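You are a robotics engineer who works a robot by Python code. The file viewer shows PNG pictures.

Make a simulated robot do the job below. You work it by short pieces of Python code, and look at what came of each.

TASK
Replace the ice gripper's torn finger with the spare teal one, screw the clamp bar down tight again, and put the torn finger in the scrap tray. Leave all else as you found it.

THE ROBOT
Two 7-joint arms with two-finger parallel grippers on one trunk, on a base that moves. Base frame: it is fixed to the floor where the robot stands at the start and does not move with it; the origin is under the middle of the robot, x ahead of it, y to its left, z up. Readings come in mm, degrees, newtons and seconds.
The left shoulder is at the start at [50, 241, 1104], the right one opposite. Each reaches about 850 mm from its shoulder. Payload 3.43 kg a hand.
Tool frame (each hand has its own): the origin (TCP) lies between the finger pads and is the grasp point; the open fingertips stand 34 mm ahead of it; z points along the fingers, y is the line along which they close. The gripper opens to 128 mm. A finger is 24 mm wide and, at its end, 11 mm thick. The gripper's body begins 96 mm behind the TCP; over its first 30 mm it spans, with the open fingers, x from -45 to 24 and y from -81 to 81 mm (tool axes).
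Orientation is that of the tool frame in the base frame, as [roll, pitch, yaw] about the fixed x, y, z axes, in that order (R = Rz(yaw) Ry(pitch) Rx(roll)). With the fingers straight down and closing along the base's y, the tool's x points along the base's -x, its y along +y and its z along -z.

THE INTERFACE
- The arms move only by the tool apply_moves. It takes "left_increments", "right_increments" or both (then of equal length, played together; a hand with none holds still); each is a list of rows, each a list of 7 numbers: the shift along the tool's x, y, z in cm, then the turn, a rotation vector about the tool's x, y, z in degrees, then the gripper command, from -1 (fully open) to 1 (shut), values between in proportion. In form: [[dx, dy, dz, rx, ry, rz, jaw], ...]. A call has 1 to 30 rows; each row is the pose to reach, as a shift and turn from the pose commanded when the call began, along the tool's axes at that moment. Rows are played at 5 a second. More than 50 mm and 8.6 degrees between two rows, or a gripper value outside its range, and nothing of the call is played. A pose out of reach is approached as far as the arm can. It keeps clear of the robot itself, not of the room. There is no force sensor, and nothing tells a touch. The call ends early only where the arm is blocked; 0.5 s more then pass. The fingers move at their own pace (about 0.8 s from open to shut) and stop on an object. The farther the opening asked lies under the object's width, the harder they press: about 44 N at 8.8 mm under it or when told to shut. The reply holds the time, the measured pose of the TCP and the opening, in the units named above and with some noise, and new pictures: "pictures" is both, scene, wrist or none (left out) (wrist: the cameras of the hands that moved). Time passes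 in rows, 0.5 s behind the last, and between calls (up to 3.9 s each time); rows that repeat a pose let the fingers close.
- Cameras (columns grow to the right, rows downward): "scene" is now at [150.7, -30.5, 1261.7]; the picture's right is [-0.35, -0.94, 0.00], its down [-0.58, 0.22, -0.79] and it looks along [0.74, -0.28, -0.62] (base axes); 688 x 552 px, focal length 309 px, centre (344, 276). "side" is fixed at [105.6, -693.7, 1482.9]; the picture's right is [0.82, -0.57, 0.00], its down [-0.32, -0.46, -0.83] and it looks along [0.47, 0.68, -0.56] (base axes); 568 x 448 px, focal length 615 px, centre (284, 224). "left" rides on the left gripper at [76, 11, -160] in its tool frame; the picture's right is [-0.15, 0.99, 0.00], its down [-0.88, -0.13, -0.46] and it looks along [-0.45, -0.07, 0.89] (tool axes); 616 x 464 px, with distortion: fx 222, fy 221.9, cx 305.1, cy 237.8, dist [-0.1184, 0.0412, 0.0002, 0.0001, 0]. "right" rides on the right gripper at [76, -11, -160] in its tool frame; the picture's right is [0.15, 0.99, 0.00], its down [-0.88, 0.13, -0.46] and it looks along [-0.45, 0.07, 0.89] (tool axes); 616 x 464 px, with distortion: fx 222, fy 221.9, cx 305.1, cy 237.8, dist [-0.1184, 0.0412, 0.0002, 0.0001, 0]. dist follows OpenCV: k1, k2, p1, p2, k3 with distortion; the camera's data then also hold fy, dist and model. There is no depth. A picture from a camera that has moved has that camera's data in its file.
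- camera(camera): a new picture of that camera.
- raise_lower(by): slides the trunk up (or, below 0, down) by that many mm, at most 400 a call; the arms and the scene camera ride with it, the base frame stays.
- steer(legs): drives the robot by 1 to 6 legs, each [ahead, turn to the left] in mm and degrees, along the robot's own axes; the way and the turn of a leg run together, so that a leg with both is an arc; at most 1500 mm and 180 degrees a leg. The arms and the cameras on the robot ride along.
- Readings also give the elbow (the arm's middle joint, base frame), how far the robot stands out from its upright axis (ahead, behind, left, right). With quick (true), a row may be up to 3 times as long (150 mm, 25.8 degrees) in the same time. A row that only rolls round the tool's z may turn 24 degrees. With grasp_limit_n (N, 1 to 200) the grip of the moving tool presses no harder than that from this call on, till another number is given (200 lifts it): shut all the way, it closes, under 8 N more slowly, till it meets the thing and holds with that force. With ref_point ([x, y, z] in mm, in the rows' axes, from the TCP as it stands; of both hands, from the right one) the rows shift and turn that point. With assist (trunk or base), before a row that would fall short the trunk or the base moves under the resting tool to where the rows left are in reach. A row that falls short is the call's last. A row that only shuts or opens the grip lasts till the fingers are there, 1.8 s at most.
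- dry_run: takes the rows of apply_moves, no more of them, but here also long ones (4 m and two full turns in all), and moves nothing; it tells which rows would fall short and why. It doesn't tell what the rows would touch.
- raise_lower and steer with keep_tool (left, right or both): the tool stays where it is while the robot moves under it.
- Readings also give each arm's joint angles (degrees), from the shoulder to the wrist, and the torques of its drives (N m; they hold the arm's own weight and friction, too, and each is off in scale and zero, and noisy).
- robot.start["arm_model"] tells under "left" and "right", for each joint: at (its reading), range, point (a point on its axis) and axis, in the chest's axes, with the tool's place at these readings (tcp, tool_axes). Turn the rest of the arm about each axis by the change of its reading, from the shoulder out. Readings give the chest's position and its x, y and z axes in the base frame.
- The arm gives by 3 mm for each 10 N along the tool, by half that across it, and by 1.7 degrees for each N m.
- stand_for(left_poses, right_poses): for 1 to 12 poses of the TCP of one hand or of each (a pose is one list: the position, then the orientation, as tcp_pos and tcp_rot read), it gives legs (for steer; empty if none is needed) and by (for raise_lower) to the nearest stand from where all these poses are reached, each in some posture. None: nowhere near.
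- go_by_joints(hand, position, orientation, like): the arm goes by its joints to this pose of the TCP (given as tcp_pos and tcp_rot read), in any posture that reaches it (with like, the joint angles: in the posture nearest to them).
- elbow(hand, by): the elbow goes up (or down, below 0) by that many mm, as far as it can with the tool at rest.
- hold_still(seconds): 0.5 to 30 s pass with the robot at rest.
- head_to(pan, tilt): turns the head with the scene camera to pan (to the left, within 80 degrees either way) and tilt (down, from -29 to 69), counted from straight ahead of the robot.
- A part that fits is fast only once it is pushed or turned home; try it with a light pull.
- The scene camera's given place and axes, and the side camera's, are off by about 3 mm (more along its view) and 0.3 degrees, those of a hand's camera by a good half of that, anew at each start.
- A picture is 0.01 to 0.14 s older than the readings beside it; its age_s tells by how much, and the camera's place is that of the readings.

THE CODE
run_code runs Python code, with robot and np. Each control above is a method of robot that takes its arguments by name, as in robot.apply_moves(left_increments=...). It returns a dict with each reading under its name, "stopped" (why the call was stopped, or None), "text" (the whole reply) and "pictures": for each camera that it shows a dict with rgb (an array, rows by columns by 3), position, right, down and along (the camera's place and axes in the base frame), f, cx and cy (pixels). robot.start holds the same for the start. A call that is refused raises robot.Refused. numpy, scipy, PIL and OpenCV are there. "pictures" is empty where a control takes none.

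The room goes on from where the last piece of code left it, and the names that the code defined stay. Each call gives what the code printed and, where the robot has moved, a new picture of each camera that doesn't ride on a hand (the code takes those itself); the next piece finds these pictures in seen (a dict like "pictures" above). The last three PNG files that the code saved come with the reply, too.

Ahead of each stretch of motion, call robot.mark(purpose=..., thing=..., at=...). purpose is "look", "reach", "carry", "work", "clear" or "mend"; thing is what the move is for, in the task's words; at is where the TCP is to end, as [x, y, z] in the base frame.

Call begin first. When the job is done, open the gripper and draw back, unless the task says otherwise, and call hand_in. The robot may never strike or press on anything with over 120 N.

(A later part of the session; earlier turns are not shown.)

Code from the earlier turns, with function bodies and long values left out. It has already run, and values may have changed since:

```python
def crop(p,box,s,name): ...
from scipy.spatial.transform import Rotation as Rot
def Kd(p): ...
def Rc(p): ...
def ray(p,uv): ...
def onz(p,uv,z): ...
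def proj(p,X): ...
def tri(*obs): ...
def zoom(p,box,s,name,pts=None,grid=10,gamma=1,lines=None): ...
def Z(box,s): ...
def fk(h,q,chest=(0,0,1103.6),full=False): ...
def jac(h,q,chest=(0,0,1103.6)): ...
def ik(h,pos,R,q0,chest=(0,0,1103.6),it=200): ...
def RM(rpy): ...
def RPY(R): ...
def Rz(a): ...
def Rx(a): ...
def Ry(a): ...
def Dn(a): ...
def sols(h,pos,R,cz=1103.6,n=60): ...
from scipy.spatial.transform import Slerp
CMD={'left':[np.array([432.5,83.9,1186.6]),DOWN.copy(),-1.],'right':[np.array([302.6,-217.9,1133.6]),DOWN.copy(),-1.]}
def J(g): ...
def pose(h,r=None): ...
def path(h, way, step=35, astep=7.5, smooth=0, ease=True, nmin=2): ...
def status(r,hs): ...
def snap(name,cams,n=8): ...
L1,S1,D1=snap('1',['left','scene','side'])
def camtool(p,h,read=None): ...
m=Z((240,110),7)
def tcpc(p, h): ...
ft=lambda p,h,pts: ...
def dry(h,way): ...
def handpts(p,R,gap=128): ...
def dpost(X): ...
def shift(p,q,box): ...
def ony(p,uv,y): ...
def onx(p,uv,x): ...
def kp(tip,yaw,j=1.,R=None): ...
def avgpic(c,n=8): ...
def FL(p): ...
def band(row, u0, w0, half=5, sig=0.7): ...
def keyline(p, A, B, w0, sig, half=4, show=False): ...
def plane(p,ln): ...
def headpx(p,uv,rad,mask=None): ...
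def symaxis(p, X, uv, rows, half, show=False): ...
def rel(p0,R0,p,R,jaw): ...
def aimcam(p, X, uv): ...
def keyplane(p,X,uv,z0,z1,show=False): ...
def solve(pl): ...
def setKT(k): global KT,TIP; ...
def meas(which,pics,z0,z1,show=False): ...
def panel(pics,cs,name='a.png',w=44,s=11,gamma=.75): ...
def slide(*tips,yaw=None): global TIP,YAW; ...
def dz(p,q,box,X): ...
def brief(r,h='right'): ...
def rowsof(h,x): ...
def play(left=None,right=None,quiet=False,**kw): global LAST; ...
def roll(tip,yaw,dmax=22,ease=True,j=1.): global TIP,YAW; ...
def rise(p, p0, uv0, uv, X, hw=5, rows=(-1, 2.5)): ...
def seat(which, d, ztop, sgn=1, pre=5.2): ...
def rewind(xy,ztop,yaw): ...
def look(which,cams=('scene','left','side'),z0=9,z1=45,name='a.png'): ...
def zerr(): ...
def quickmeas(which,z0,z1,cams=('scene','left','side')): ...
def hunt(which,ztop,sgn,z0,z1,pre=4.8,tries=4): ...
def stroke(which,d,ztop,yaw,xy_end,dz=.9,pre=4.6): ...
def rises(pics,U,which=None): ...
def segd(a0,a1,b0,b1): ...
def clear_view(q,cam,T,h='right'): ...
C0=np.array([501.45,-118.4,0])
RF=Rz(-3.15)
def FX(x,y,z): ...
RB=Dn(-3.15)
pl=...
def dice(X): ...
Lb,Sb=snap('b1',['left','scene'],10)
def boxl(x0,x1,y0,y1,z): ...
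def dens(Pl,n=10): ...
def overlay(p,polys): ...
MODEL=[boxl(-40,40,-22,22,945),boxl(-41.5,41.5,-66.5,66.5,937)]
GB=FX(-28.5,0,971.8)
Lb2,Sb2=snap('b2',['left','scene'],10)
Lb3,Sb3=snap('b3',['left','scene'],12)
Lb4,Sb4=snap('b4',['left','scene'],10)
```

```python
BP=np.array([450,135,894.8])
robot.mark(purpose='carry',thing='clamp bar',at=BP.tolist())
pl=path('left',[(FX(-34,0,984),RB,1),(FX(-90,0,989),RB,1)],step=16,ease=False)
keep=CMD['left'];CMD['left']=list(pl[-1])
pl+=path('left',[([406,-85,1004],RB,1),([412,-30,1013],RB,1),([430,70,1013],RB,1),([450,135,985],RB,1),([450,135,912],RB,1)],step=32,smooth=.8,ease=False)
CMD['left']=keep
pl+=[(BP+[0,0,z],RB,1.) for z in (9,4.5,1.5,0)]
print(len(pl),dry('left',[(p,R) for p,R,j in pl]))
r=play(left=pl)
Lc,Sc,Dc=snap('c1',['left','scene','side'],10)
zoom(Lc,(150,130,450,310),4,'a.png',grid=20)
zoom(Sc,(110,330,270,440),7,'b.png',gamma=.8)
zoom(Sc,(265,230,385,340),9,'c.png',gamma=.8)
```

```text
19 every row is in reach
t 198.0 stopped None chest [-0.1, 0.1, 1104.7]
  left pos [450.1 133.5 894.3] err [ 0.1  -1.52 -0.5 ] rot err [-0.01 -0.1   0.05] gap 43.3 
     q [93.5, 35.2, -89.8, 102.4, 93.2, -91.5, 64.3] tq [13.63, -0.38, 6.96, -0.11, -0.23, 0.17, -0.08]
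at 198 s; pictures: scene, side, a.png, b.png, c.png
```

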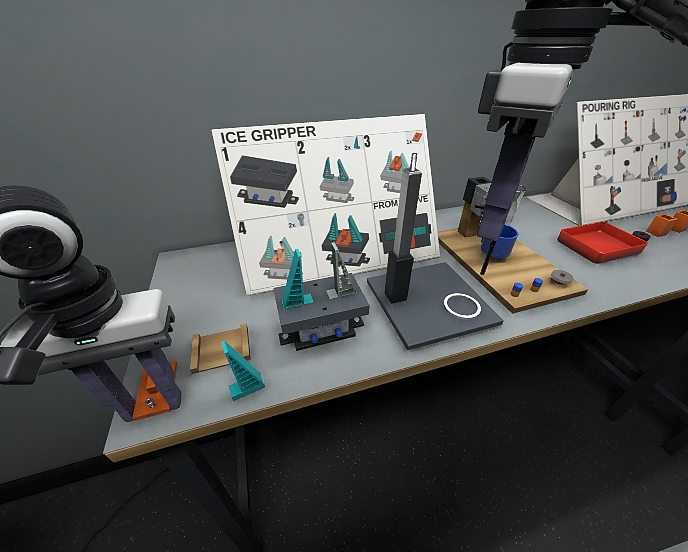

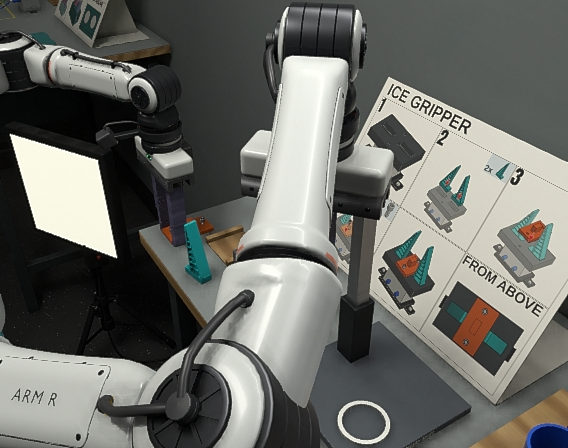

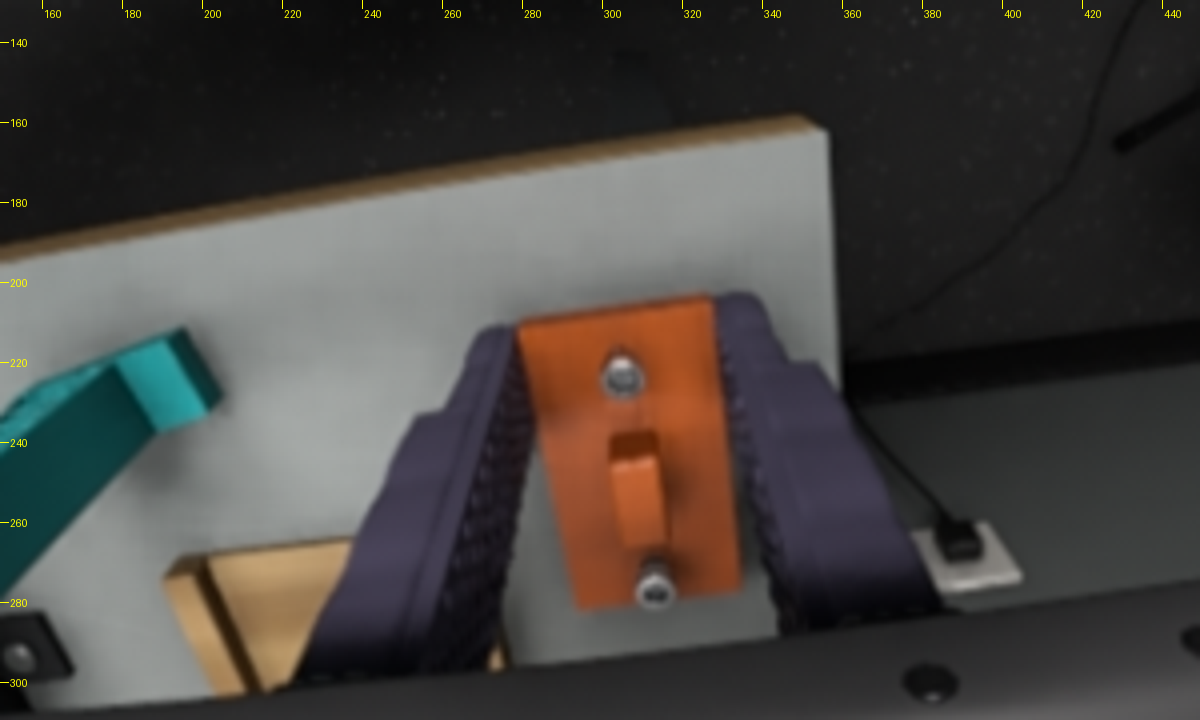

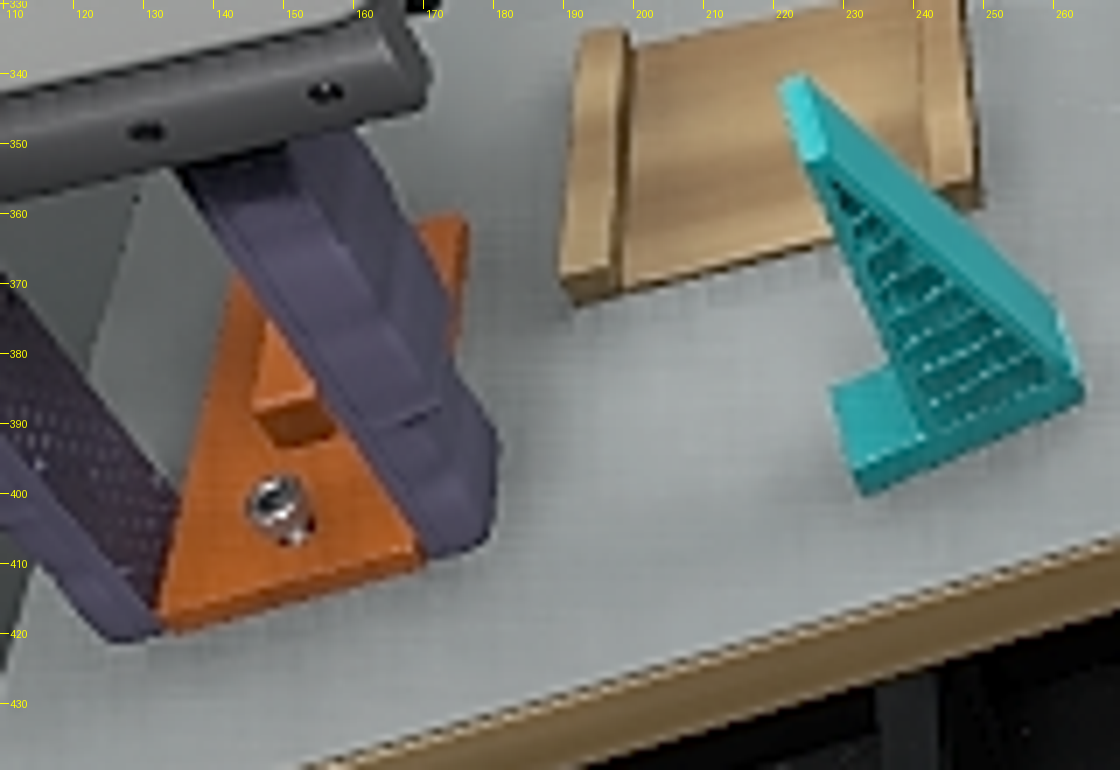

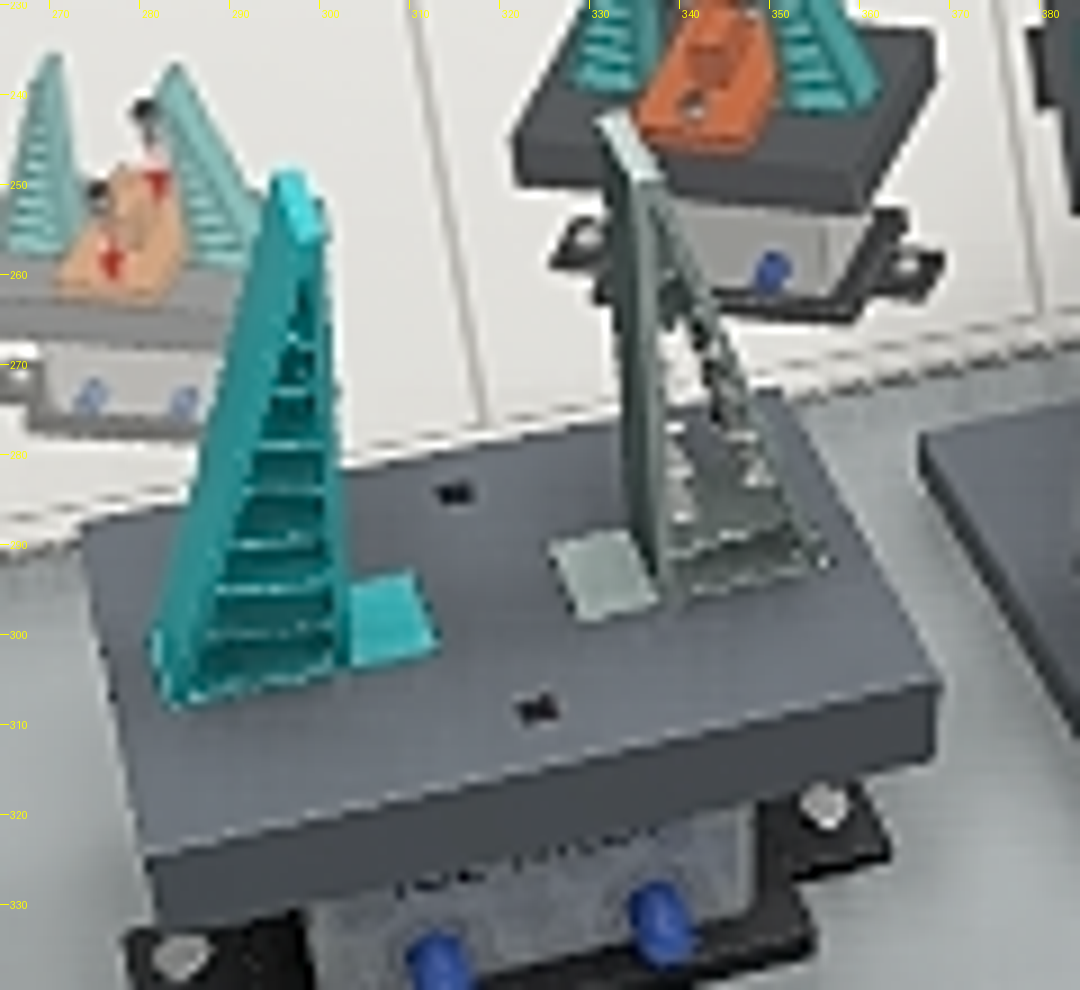

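```python
BARPUT=[np.array(x) for x in CMD['left']]
robot.mark(purpose='clear',thing='clamp bar',at=(BP+[0,0,45]).tolist())
r=play(left=[(BP,RB,J(55))],quiet=True);print(r['left_finger_gap'])
Lc2,=snap('c2',['left'],10)
RT=RF@Rx(-30)@Dn(90);GT=FX(0,-26,1005)
sl=Slerp([0,1],Rot.from_matrix([RB,RT]))
pl=path('left',[(BP+[0,0,42],RB,J(55)),([462,100,1010],sl(.25).as_matrix(),J(46)),([490,-10,1078],sl(.7).as_matrix(),J(38)),(FX(0,-14,1080),RT,J(36)),(FX(0,-26,1055),RT,J(36))],step=32,smooth=.9)
print(len(pl),dry('left',[(p,R) for p,R,j in pl]+[(GT,RT)]),[round(dice(handpts(p,R,64*(1-j)))) for p,R,j in pl],min(dpost(handpts(p,R,36)) for p,R,j in pl+[(GT,RT,0)]))
robot.mark(purpose='reach',thing='torn finger',at=FX(0,-26,1055).tolist())
r=play(left=pl)
Lt,St=snap('t1',['left','scene'],10)
MF=[boxl(-41.5,41.5,-66.5,66.5,937),boxl(-10,10,-58,-11,937),boxl(-10,10,11,58,937),boxl(-10,10,-28,-24,1024)]
zoom(Lt,(220,140,400,300),6,'a.png',lines=overlay(Lt,MF))
zoom(St,(265,190,385,320),8,'b.png',gamma=.8)
zoom(St,(110,330,270,440),7,'c.png',gamma=.8)
```

```text
55.2
17 every row is in reach [135, 139, 143, 143, 137, 125, 109, 94, 78, 63, 49, 34, 25, 29, 25, 19, 19] 96.63849511388507
t 202.6 stopped None chest [0.7, 0.0, 1104.3]
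  left pos [ 500.5 -142.3 1056.5] err [0.47 2.05 1.5 ] rot err [-0.09  0.18 -0.15] gap 36.1 
     q [105.6, -0.1, -84.2, 58.7, 116.7, -77.4, 147.6] tq [14.82, 1.55, 5.7, -0.34, 0.12, 0.68, -0.01]
at 203 s; pictures: scene, side, a.png, b.png, c.png
```

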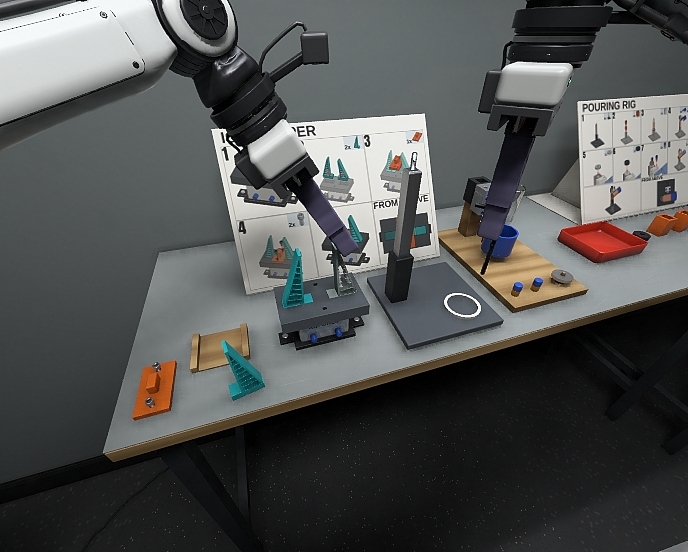

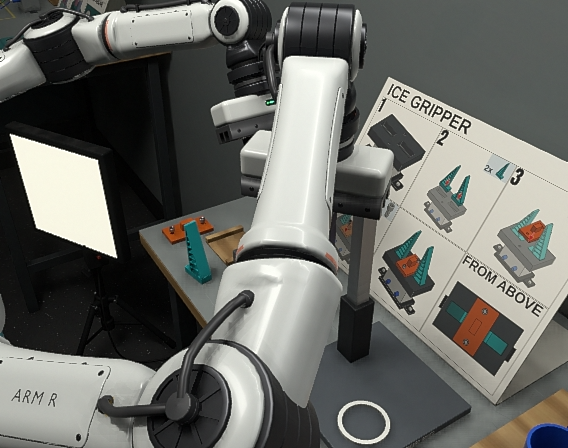

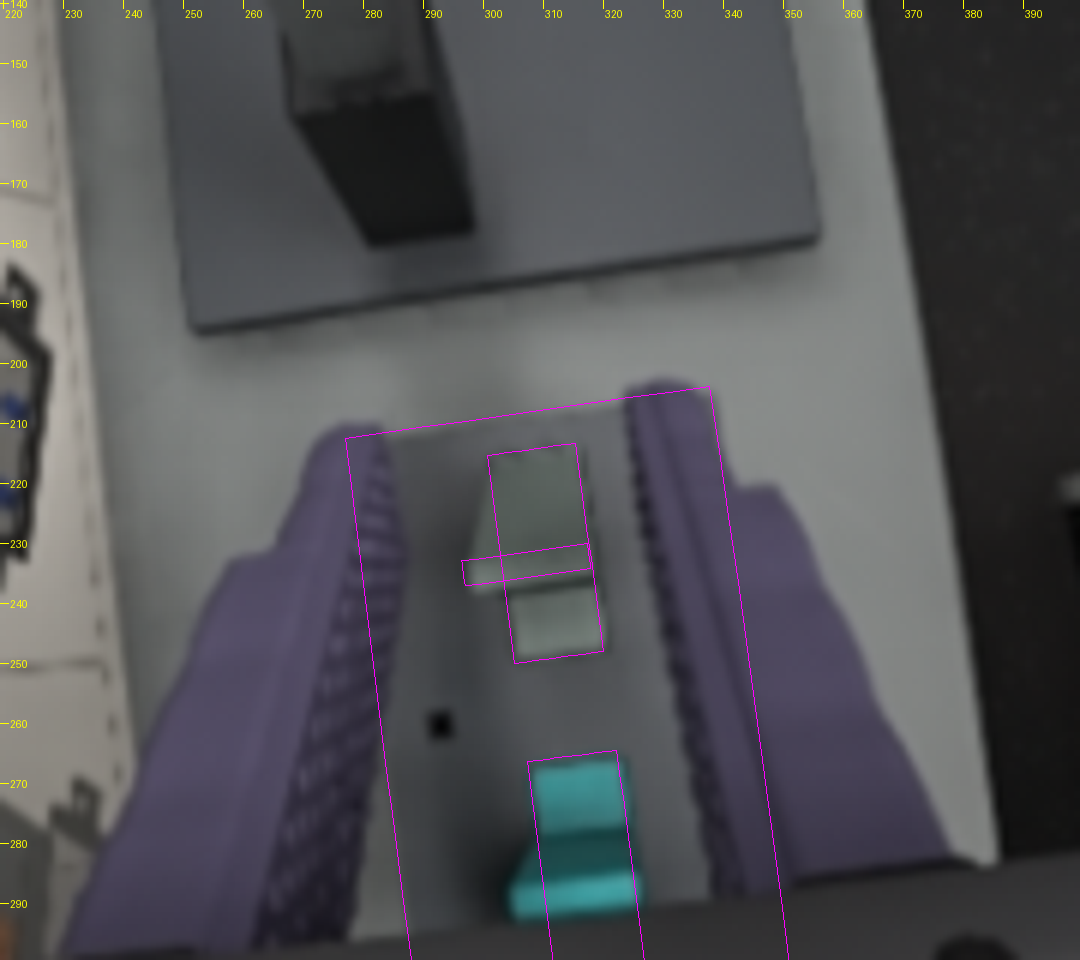

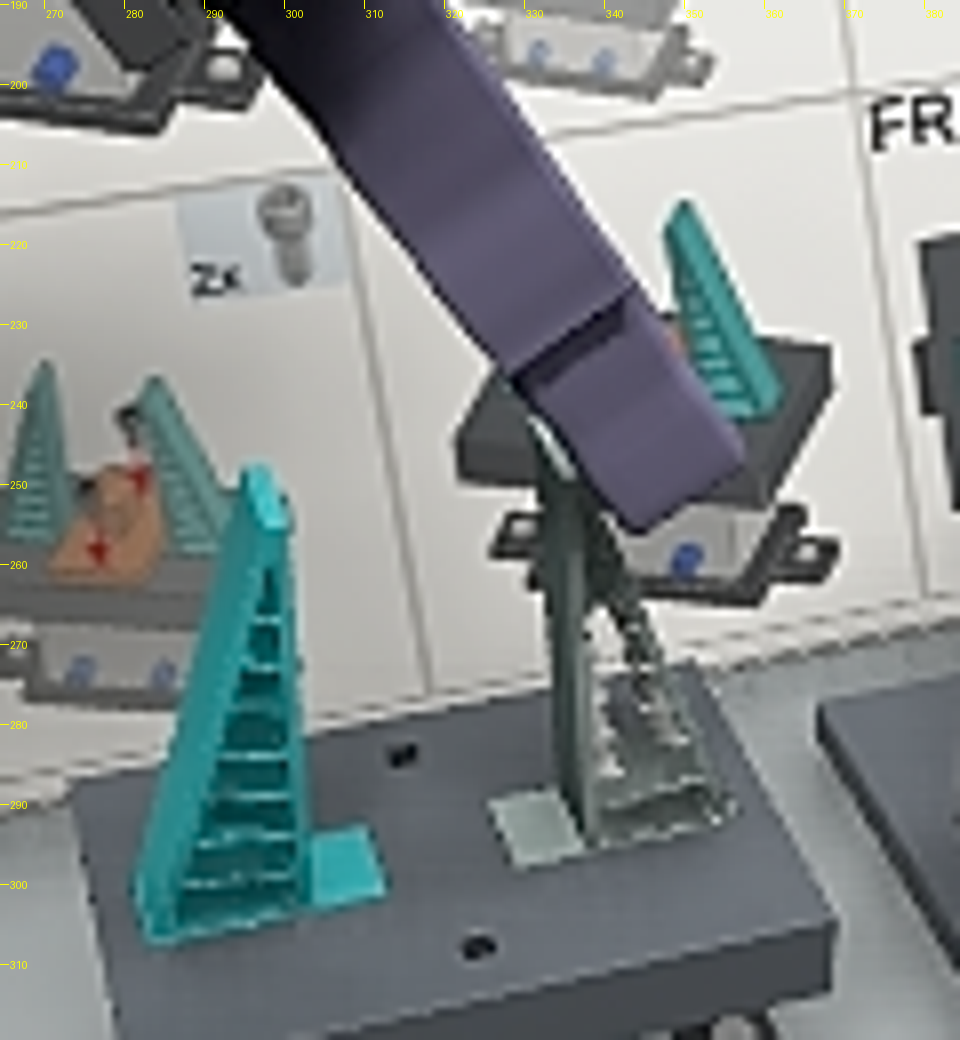

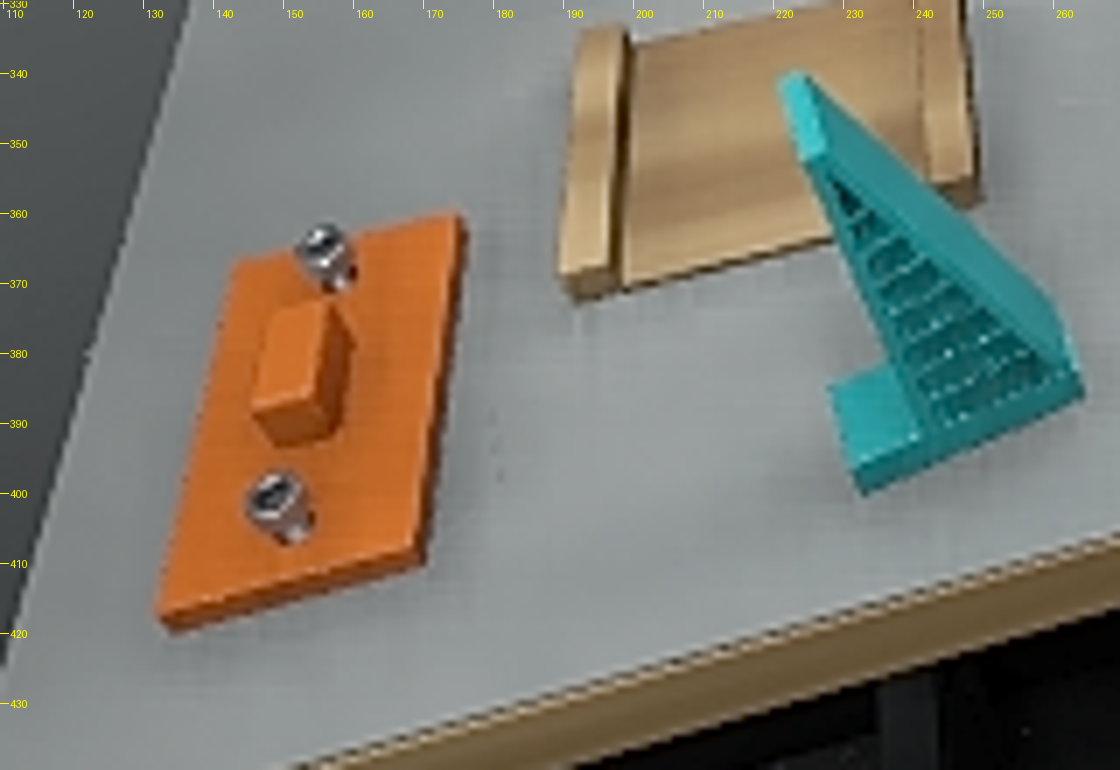

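```python
GT=FX(-.4,-26.5,1005)
robot.mark(purpose='reach',thing='torn finger',at=GT.tolist())
r=play(left=path('left',[(GT,RT,J(30))],step=16))
Lt2,St2=snap('t2',['left','scene'],10)
r=play(left=[(GT,RT,1.)],grasp_limit_n=25)
Lt3,St3=snap('t3',['left','scene'],12)
zoom(Lt2,(250,180,370,300),8,'a.png',lines=overlay(Lt2,MF),gamma=.7)
zoom(Lt3,(250,180,370,300),8,'b.png',gamma=.7)
zoom(St3,(295,230,385,320),11,'c.png',gamma=.8)
```

```text
t 204.4 stopped None chest [0.3, -0.6, 1105.1]
  left pos [ 499.  -143.7 1004.8] err [-0.6   1.13 -0.14] rot err [-0.    0.    0.05] gap 34.9 
     q [101.3, 1.6, -87.6, 63.8, 114.6, -71.5, 148.3] tq [15.13, 1.04, 6.4, -0.28, 0.15, 0.64, -0.02]
t 205.5 stopped None chest [0.3, -0.6, 1105.1]
  left pos [ 498.9 -143.6 1004.7] err [-0.7   1.23 -0.24] rot err [-0.1   0.01  0.05] gap 19.6 
     q [101.3, 1.6, -87.6, 63.8, 114.6, -71.5, 148.3] tq [15.14, 0.55, 6.47, -0.73, 0.14, 0.59, -0.06]
at 206 s; pictures: scene, side, a.png, b.png, c.png
```

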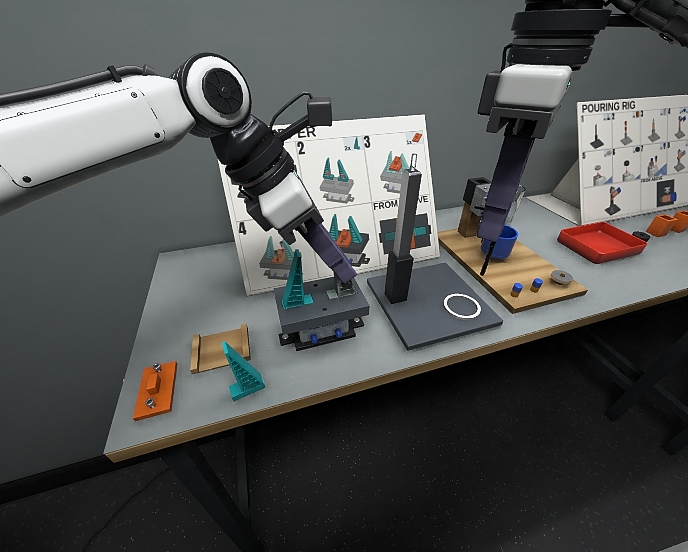

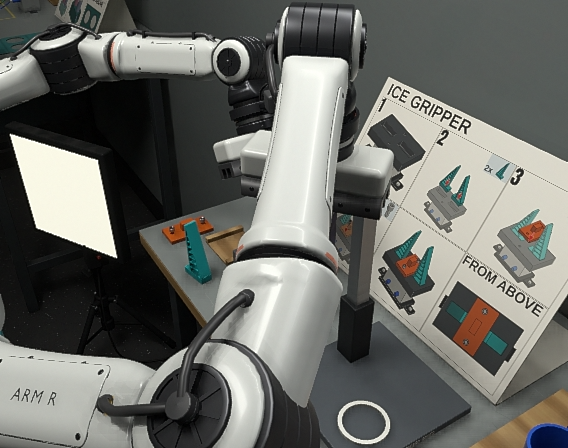

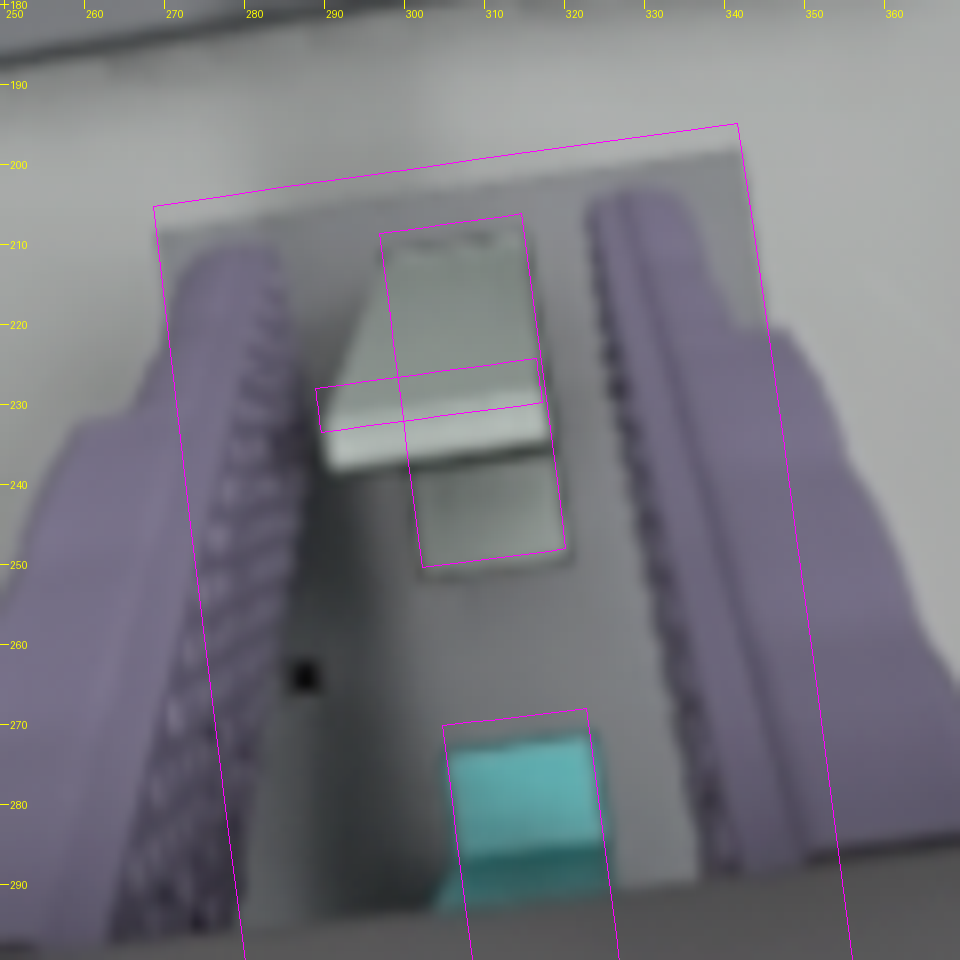

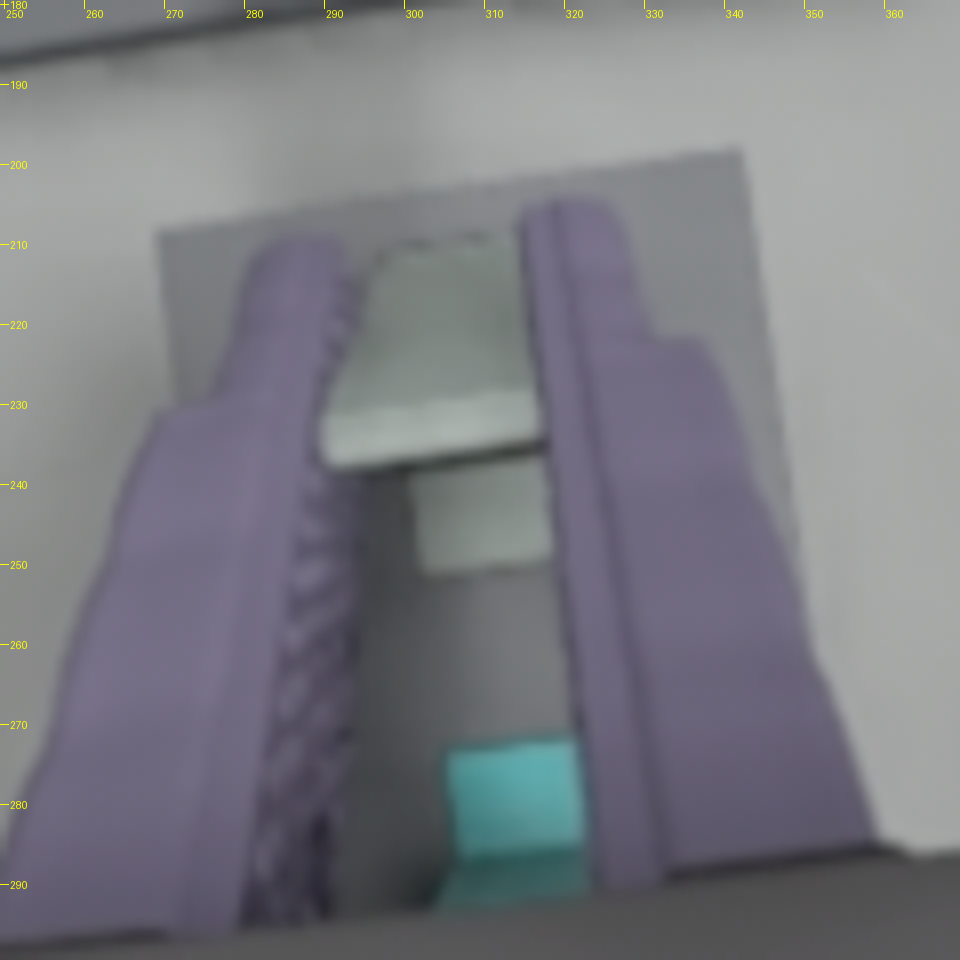

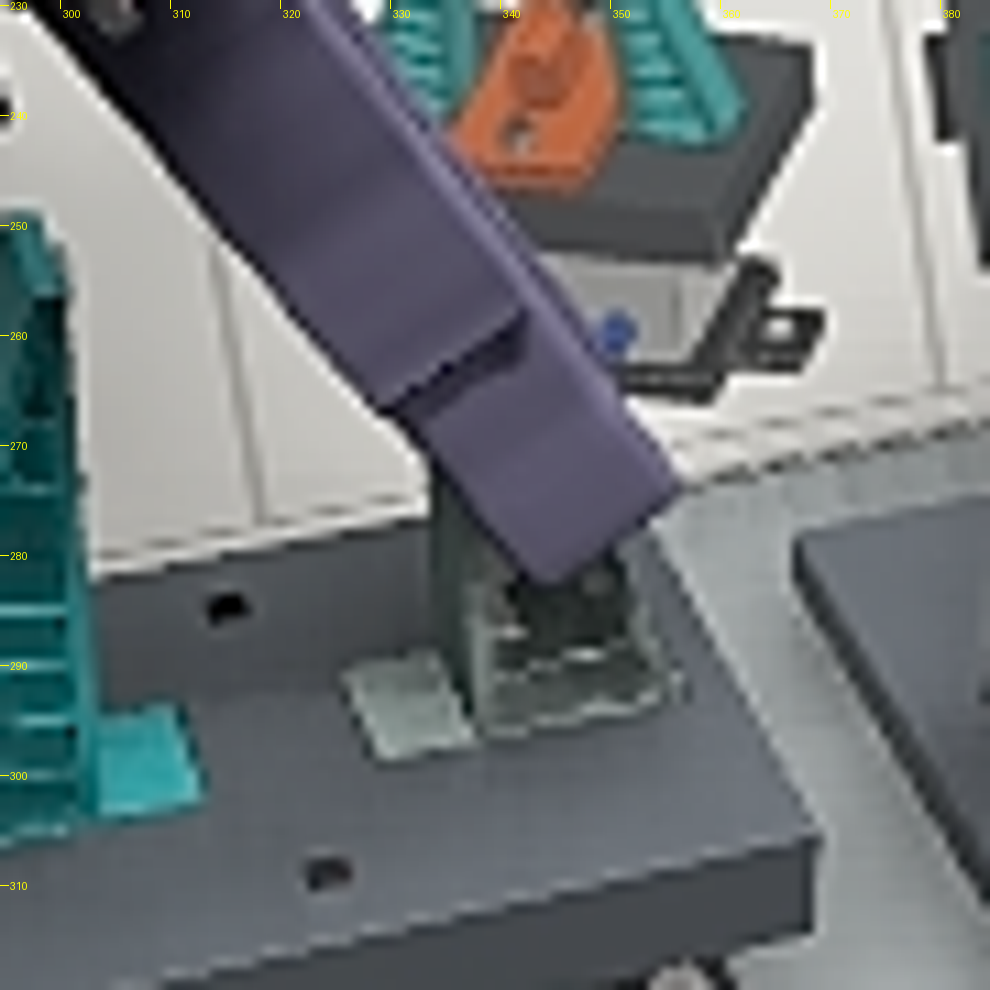

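```python
robot.mark(purpose='carry',thing='torn finger',at=(GT+[0,0,12]).tolist())
r=play(left=[(GT+[0,0,z],RT,1.) for z in (2,5,9,12)])
Lt4,St4=snap('t4',['left','scene'],12)
zoom(Lt4,(250,180,370,300),8,'b.png',gamma=.7)
zoom(St4,(295,230,385,320),11,'c.png',gamma=.8)
```

```text
t 206.6 stopped None chest [0.4, -0.8, 1105.1]
  left pos [ 500.7 -146.7 1018.7] err [ 1.1  -1.88  1.75] rot err [-0.    0.    0.05] gap 19.2 
     q [102.3, 0.8, -86.7, 62.1, 115.0, -72.9, 148.0] tq [14.87, 1.47, 6.41, -0.35, 0.12, 0.7, -0.03]
at 207 s; pictures: scene, side, b.png, c.png
```

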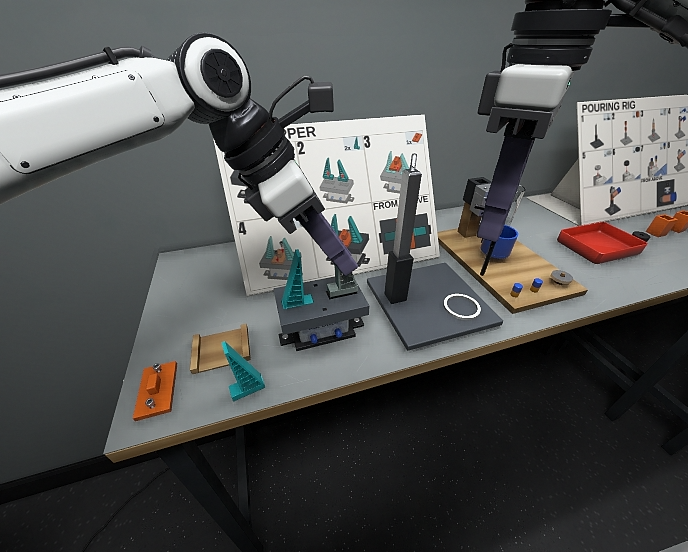

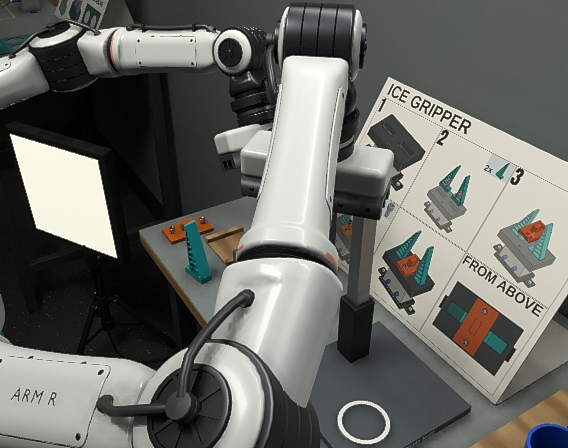

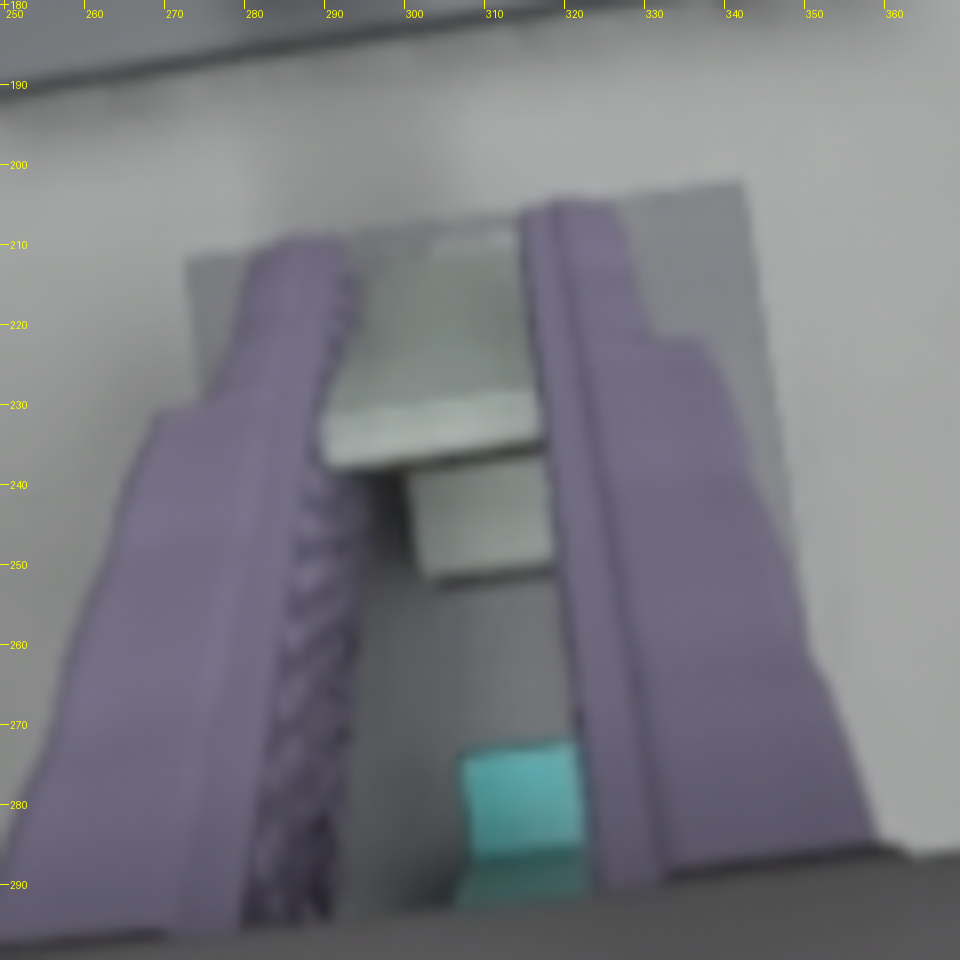

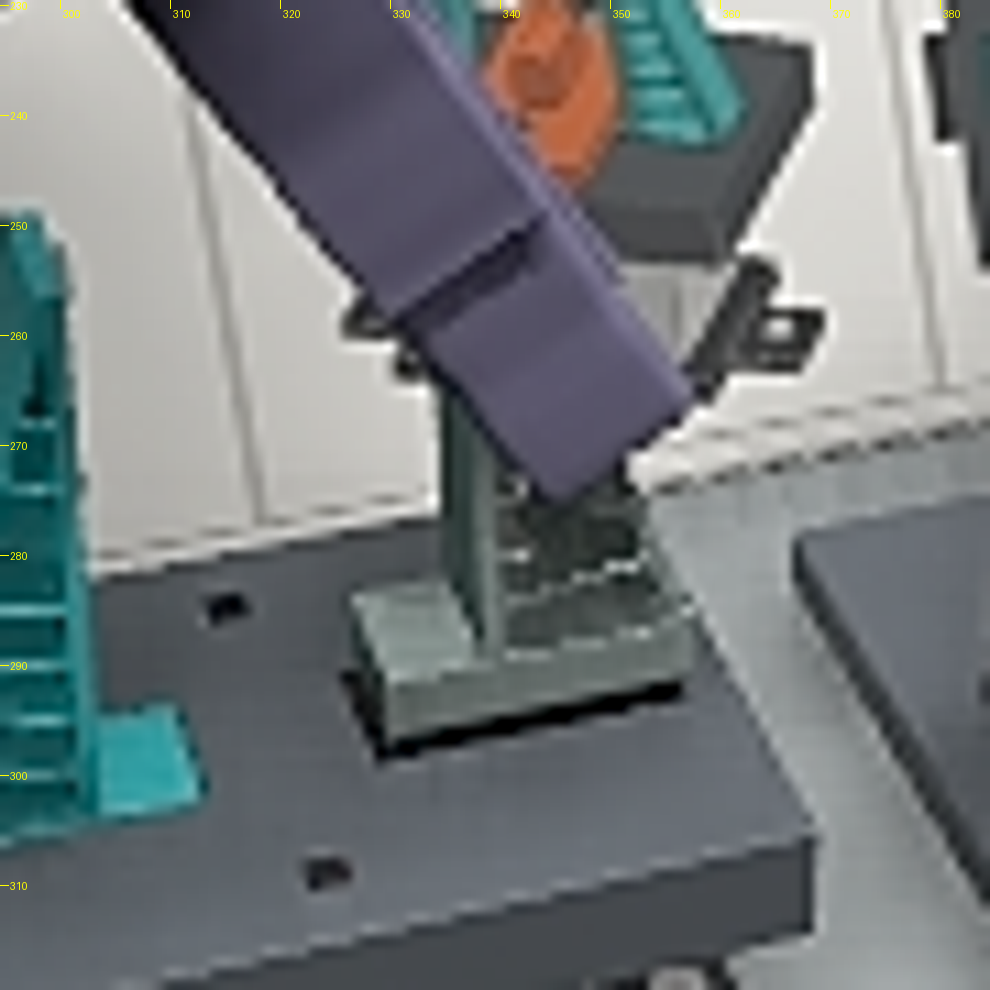

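```python
TP=np.array([425,-42,938.])
robot.mark(purpose='carry',thing='torn finger',at=TP.tolist())
pl=path('left',[(FX(-8,-26.5,1029),RT,1),([436,-136,1030],RT,1),([425,-70,1008],RT,1),([425,-42,975],RT,1),(TP+[0,0,14],RT,1)],step=26,smooth=.8,ease=False)
pl+=[(TP+[0,0,z],RT,1.) for z in (7,3,1,0)]
print(len(pl),dry('left',[(p,R) for p,R,j in pl]),[round(dice(handpts(p,R,20))) for p,R,j in pl])
r=play(left=pl)
Lt5,St5=snap('t5',['left','scene'],12)
zoom(Lt5,(220,160,400,310),6,'a.png',gamma=.7)
zoom(St5,(200,300,340,420),8,'b.png',gamma=.8)
zoom(St5,(295,255,385,320),11,'c.png',gamma=.8)
```

```text
12 every row is in reach [0, 14, 33, 40, 45, 48, 49, 50, 50, 50, 50, 50]
t 209.3 stopped None chest [0.2, -0.6, 1105.5]
  left pos [425.2 -42.8 939.3] err [ 0.16 -0.76  1.29] rot err [-0.1  -0.08  0.1 ] gap 19.2 
     q [97.7, 26.2, -92.6, 101.4, 107.4, -60.9, 159.1] tq [12.45, 0.23, 6.49, -0.55, -0.04, 0.41, -0.08]
at 209 s; pictures: scene, side, a.png, b.png, c.png
```

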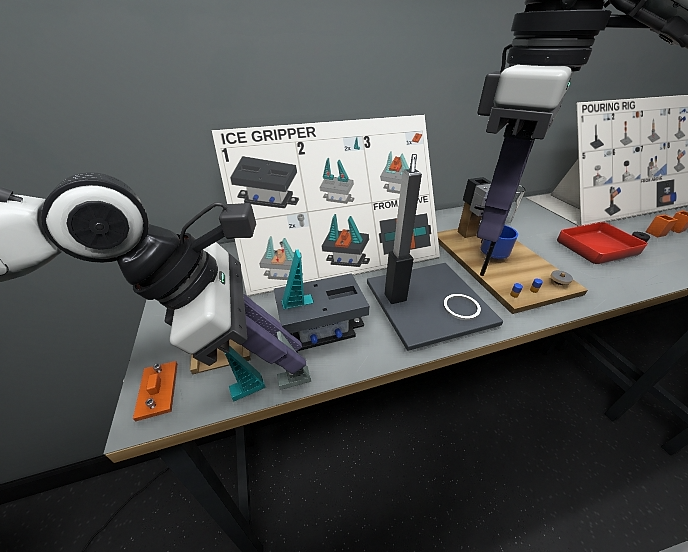

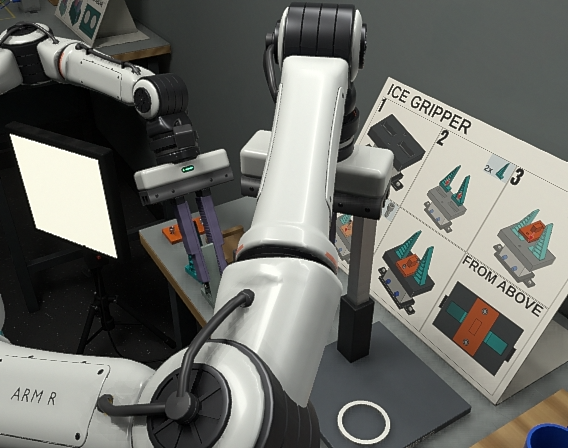

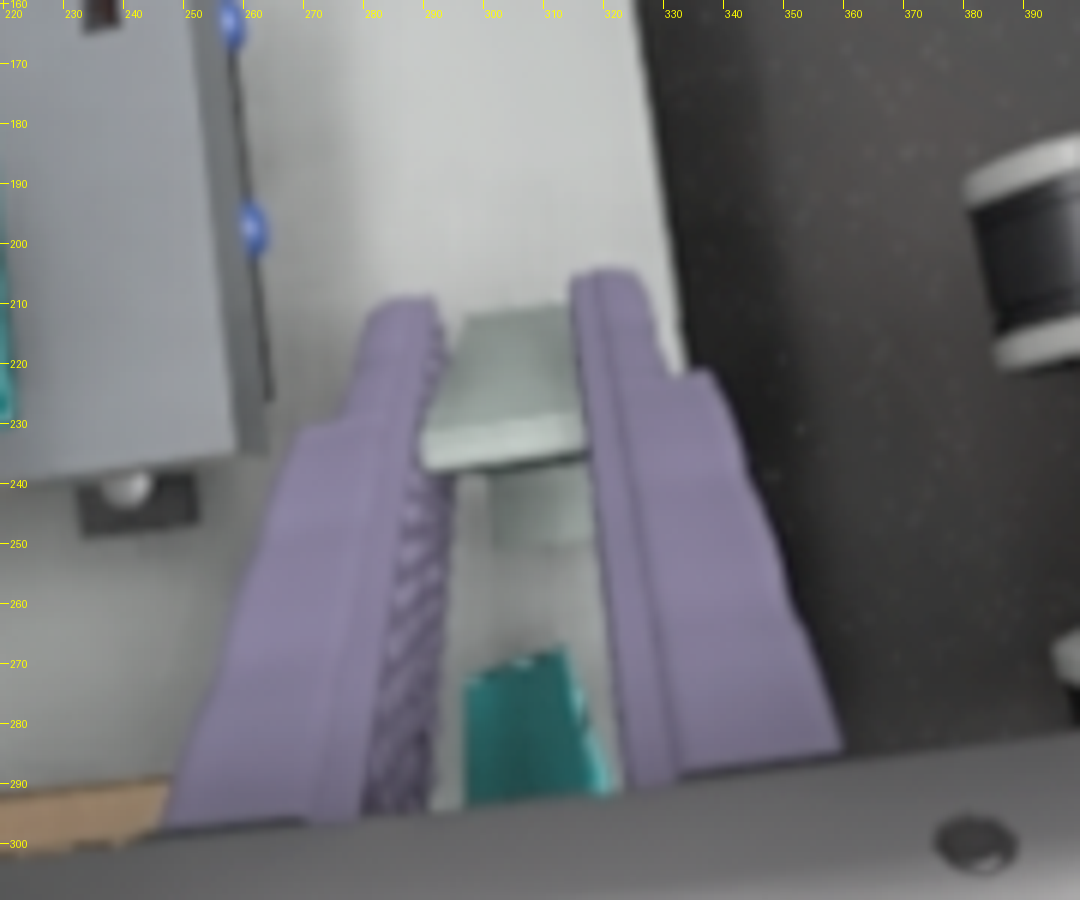

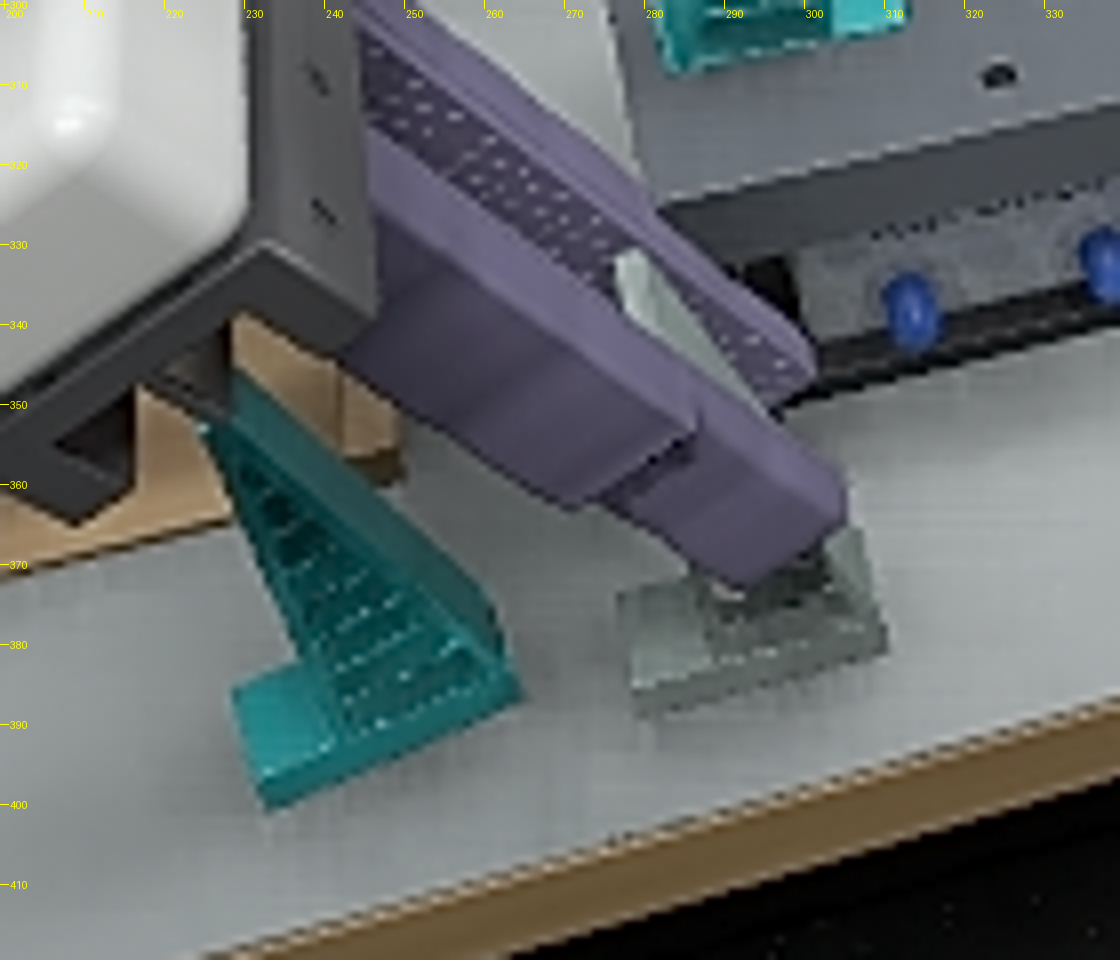

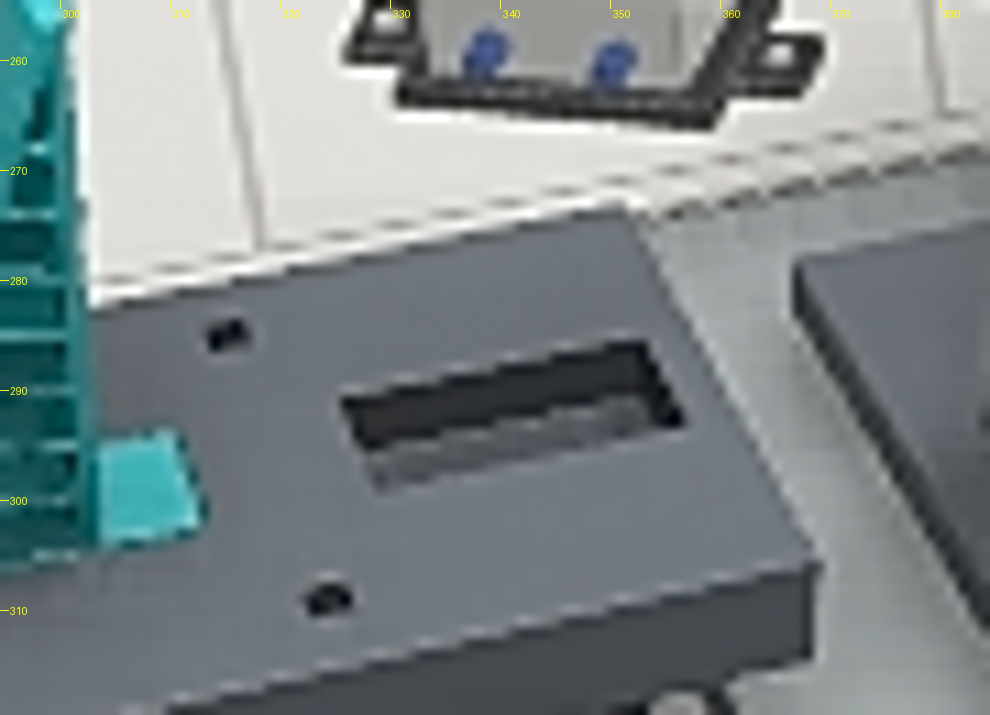

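```python
t5=Z((200,300),8);t5b=Z((295,255),11)
q=aimcam(St5,FX(-29,0,937),t5b(329,599))
print('far hole',RF.T@(onz(q,t5b(227,335),937)-C0))
print('pocket',[ (RF.T@(onz(q,t5b(*u),937)-C0))[:2] for u in [(337,399),(644,336),(688,427),(379,495)]])
for k,u,z in (('spare toe low',(269,813),860),('spare heel low',(523,697),860),('spare toe top near',(261,772),870),('spare toe top far',(231,692),870),('torn toe low',(637,722),860),('torn heel low',(889,653),860),('torn toe top near',(630,688),870),('torn toe top far',(616,595),870)):
    print(k,onz(q,t5(*u),z))
lt=Z((220,160),6)
for k,u in (('spare heel far',(465,686)),('spare heel near',(565,648)),('torn heel far',(464,318)),('torn toe far',(491,546))): print(k,onz(Lt5,lt(*u),870))
lc=Z((150,130),4)
for k,u,z in (('toe top near',(168,338),870),('toe top far',(200,416),870),('toe low near',(186,327),860),('toe low far',(221,400),860)): print(k,onz(Lc,lc(*u),z))
for k,u,z in (('heel near',(922,106),870),('heel far',(789,146),870),('toe far',(864,437),870),('tip near',(1212,412),957),('tip far',(1033,467),957)): print(k,onz(L1,m(*u),z))
print('torn model toe near',TP+RF@[-10,15.5,0],'heel near',TP+RF@[-10,-31.5,0])
```

```text
far hole [ 29.73   0.64 937.  ]
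pocket [array([ 10.73, -11.39]), array([ 10.68, -58.59]), array([-10.53, -58.17]), array([-10.96, -11.9 ])]
spare toe low [419.45  37.01 860.  ]
spare heel low [426.44  -8.12 860.  ]
spare toe top near [421.08  35.99 870.  ]
spare toe top far [438.83  39.72 870.  ]
torn toe low [414.21 -26.53 860.  ]
torn heel low [411.77 -72.72 860.  ]
torn toe top near [414.71 -26.75 870.  ]
torn toe top far [434.49 -27.99 870.  ]
spare heel far [446.16  -5.23 870.  ]
spare heel near [426.7   -8.89 870.  ]
torn heel far [434.05 -72.62 870.  ]
torn toe far [436.74 -29.81 870.  ]
toe top near [422.55  33.66 870.  ]
toe top far [442.64  33.07 870.  ]
toe low near [423.52  33.   860.  ]
toe low far [443.34  33.93 860.  ]
heel near [426.74  -8.96 870.  ]
heel far [446.96  -6.82 870.  ]
toe far [440.09  38.42 870.  ]
tip near [422.04  22.1  957.  ]
tip far [441.38  24.63 957.  ]
torn model toe near [415.87 -25.97 938.  ] heel near [413.28 -72.9  938.  ]
at 209 s; pictures: none, as the robot has not moved
```

```python
TORN=TP.copy()
robot.mark(purpose='clear',thing='torn finger',at=[425,-26,975])
r=play(left=[(TP,RT,J(33))],quiet=True);print(r['left_finger_gap'])
RS=Rz(8.6)@Rx(-30)@Dn(90);GS=np.array([432.7,24.3,938.3])
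sl=Slerp([0,1],Rot.from_matrix([RT,RS]))
robot.mark(purpose='reach',thing='spare teal finger',at=GS.tolist())
pl=path('left',[([425.7,-26,976],RT,J(34)),([431,14,997],sl(.85).as_matrix(),J(36)),(GS+[0,0,30],RS,J(36)),(GS,RS,J(34))],step=18,smooth=.8)
r=play(left=pl)
Ls,Ss=snap('s1',['left','scene'],12)
zoom(Ls,(250,180,370,300),8,'a.png',gamma=.7)
zoom(Ss,(190,300,330,420),8,'b.png',gamma=.8)
```

```text
33.2
t 212.4 stopped None chest [-0.2, -1.6, 1104.2]
  left pos [433.6  24.  937.3] err [ 0.91 -0.32 -1.01] rot err [ 0.21 -0.06  0.25] gap 34.3 
     q [99.8, 38.4, -94.5, 110.7, 102.9, -59.3, 169.3] tq [12.45, -0.61, 6.62, -0.62, -0.05, 0.78, -0.06]
at 212 s; pictures: scene, side, a.png, b.png
```

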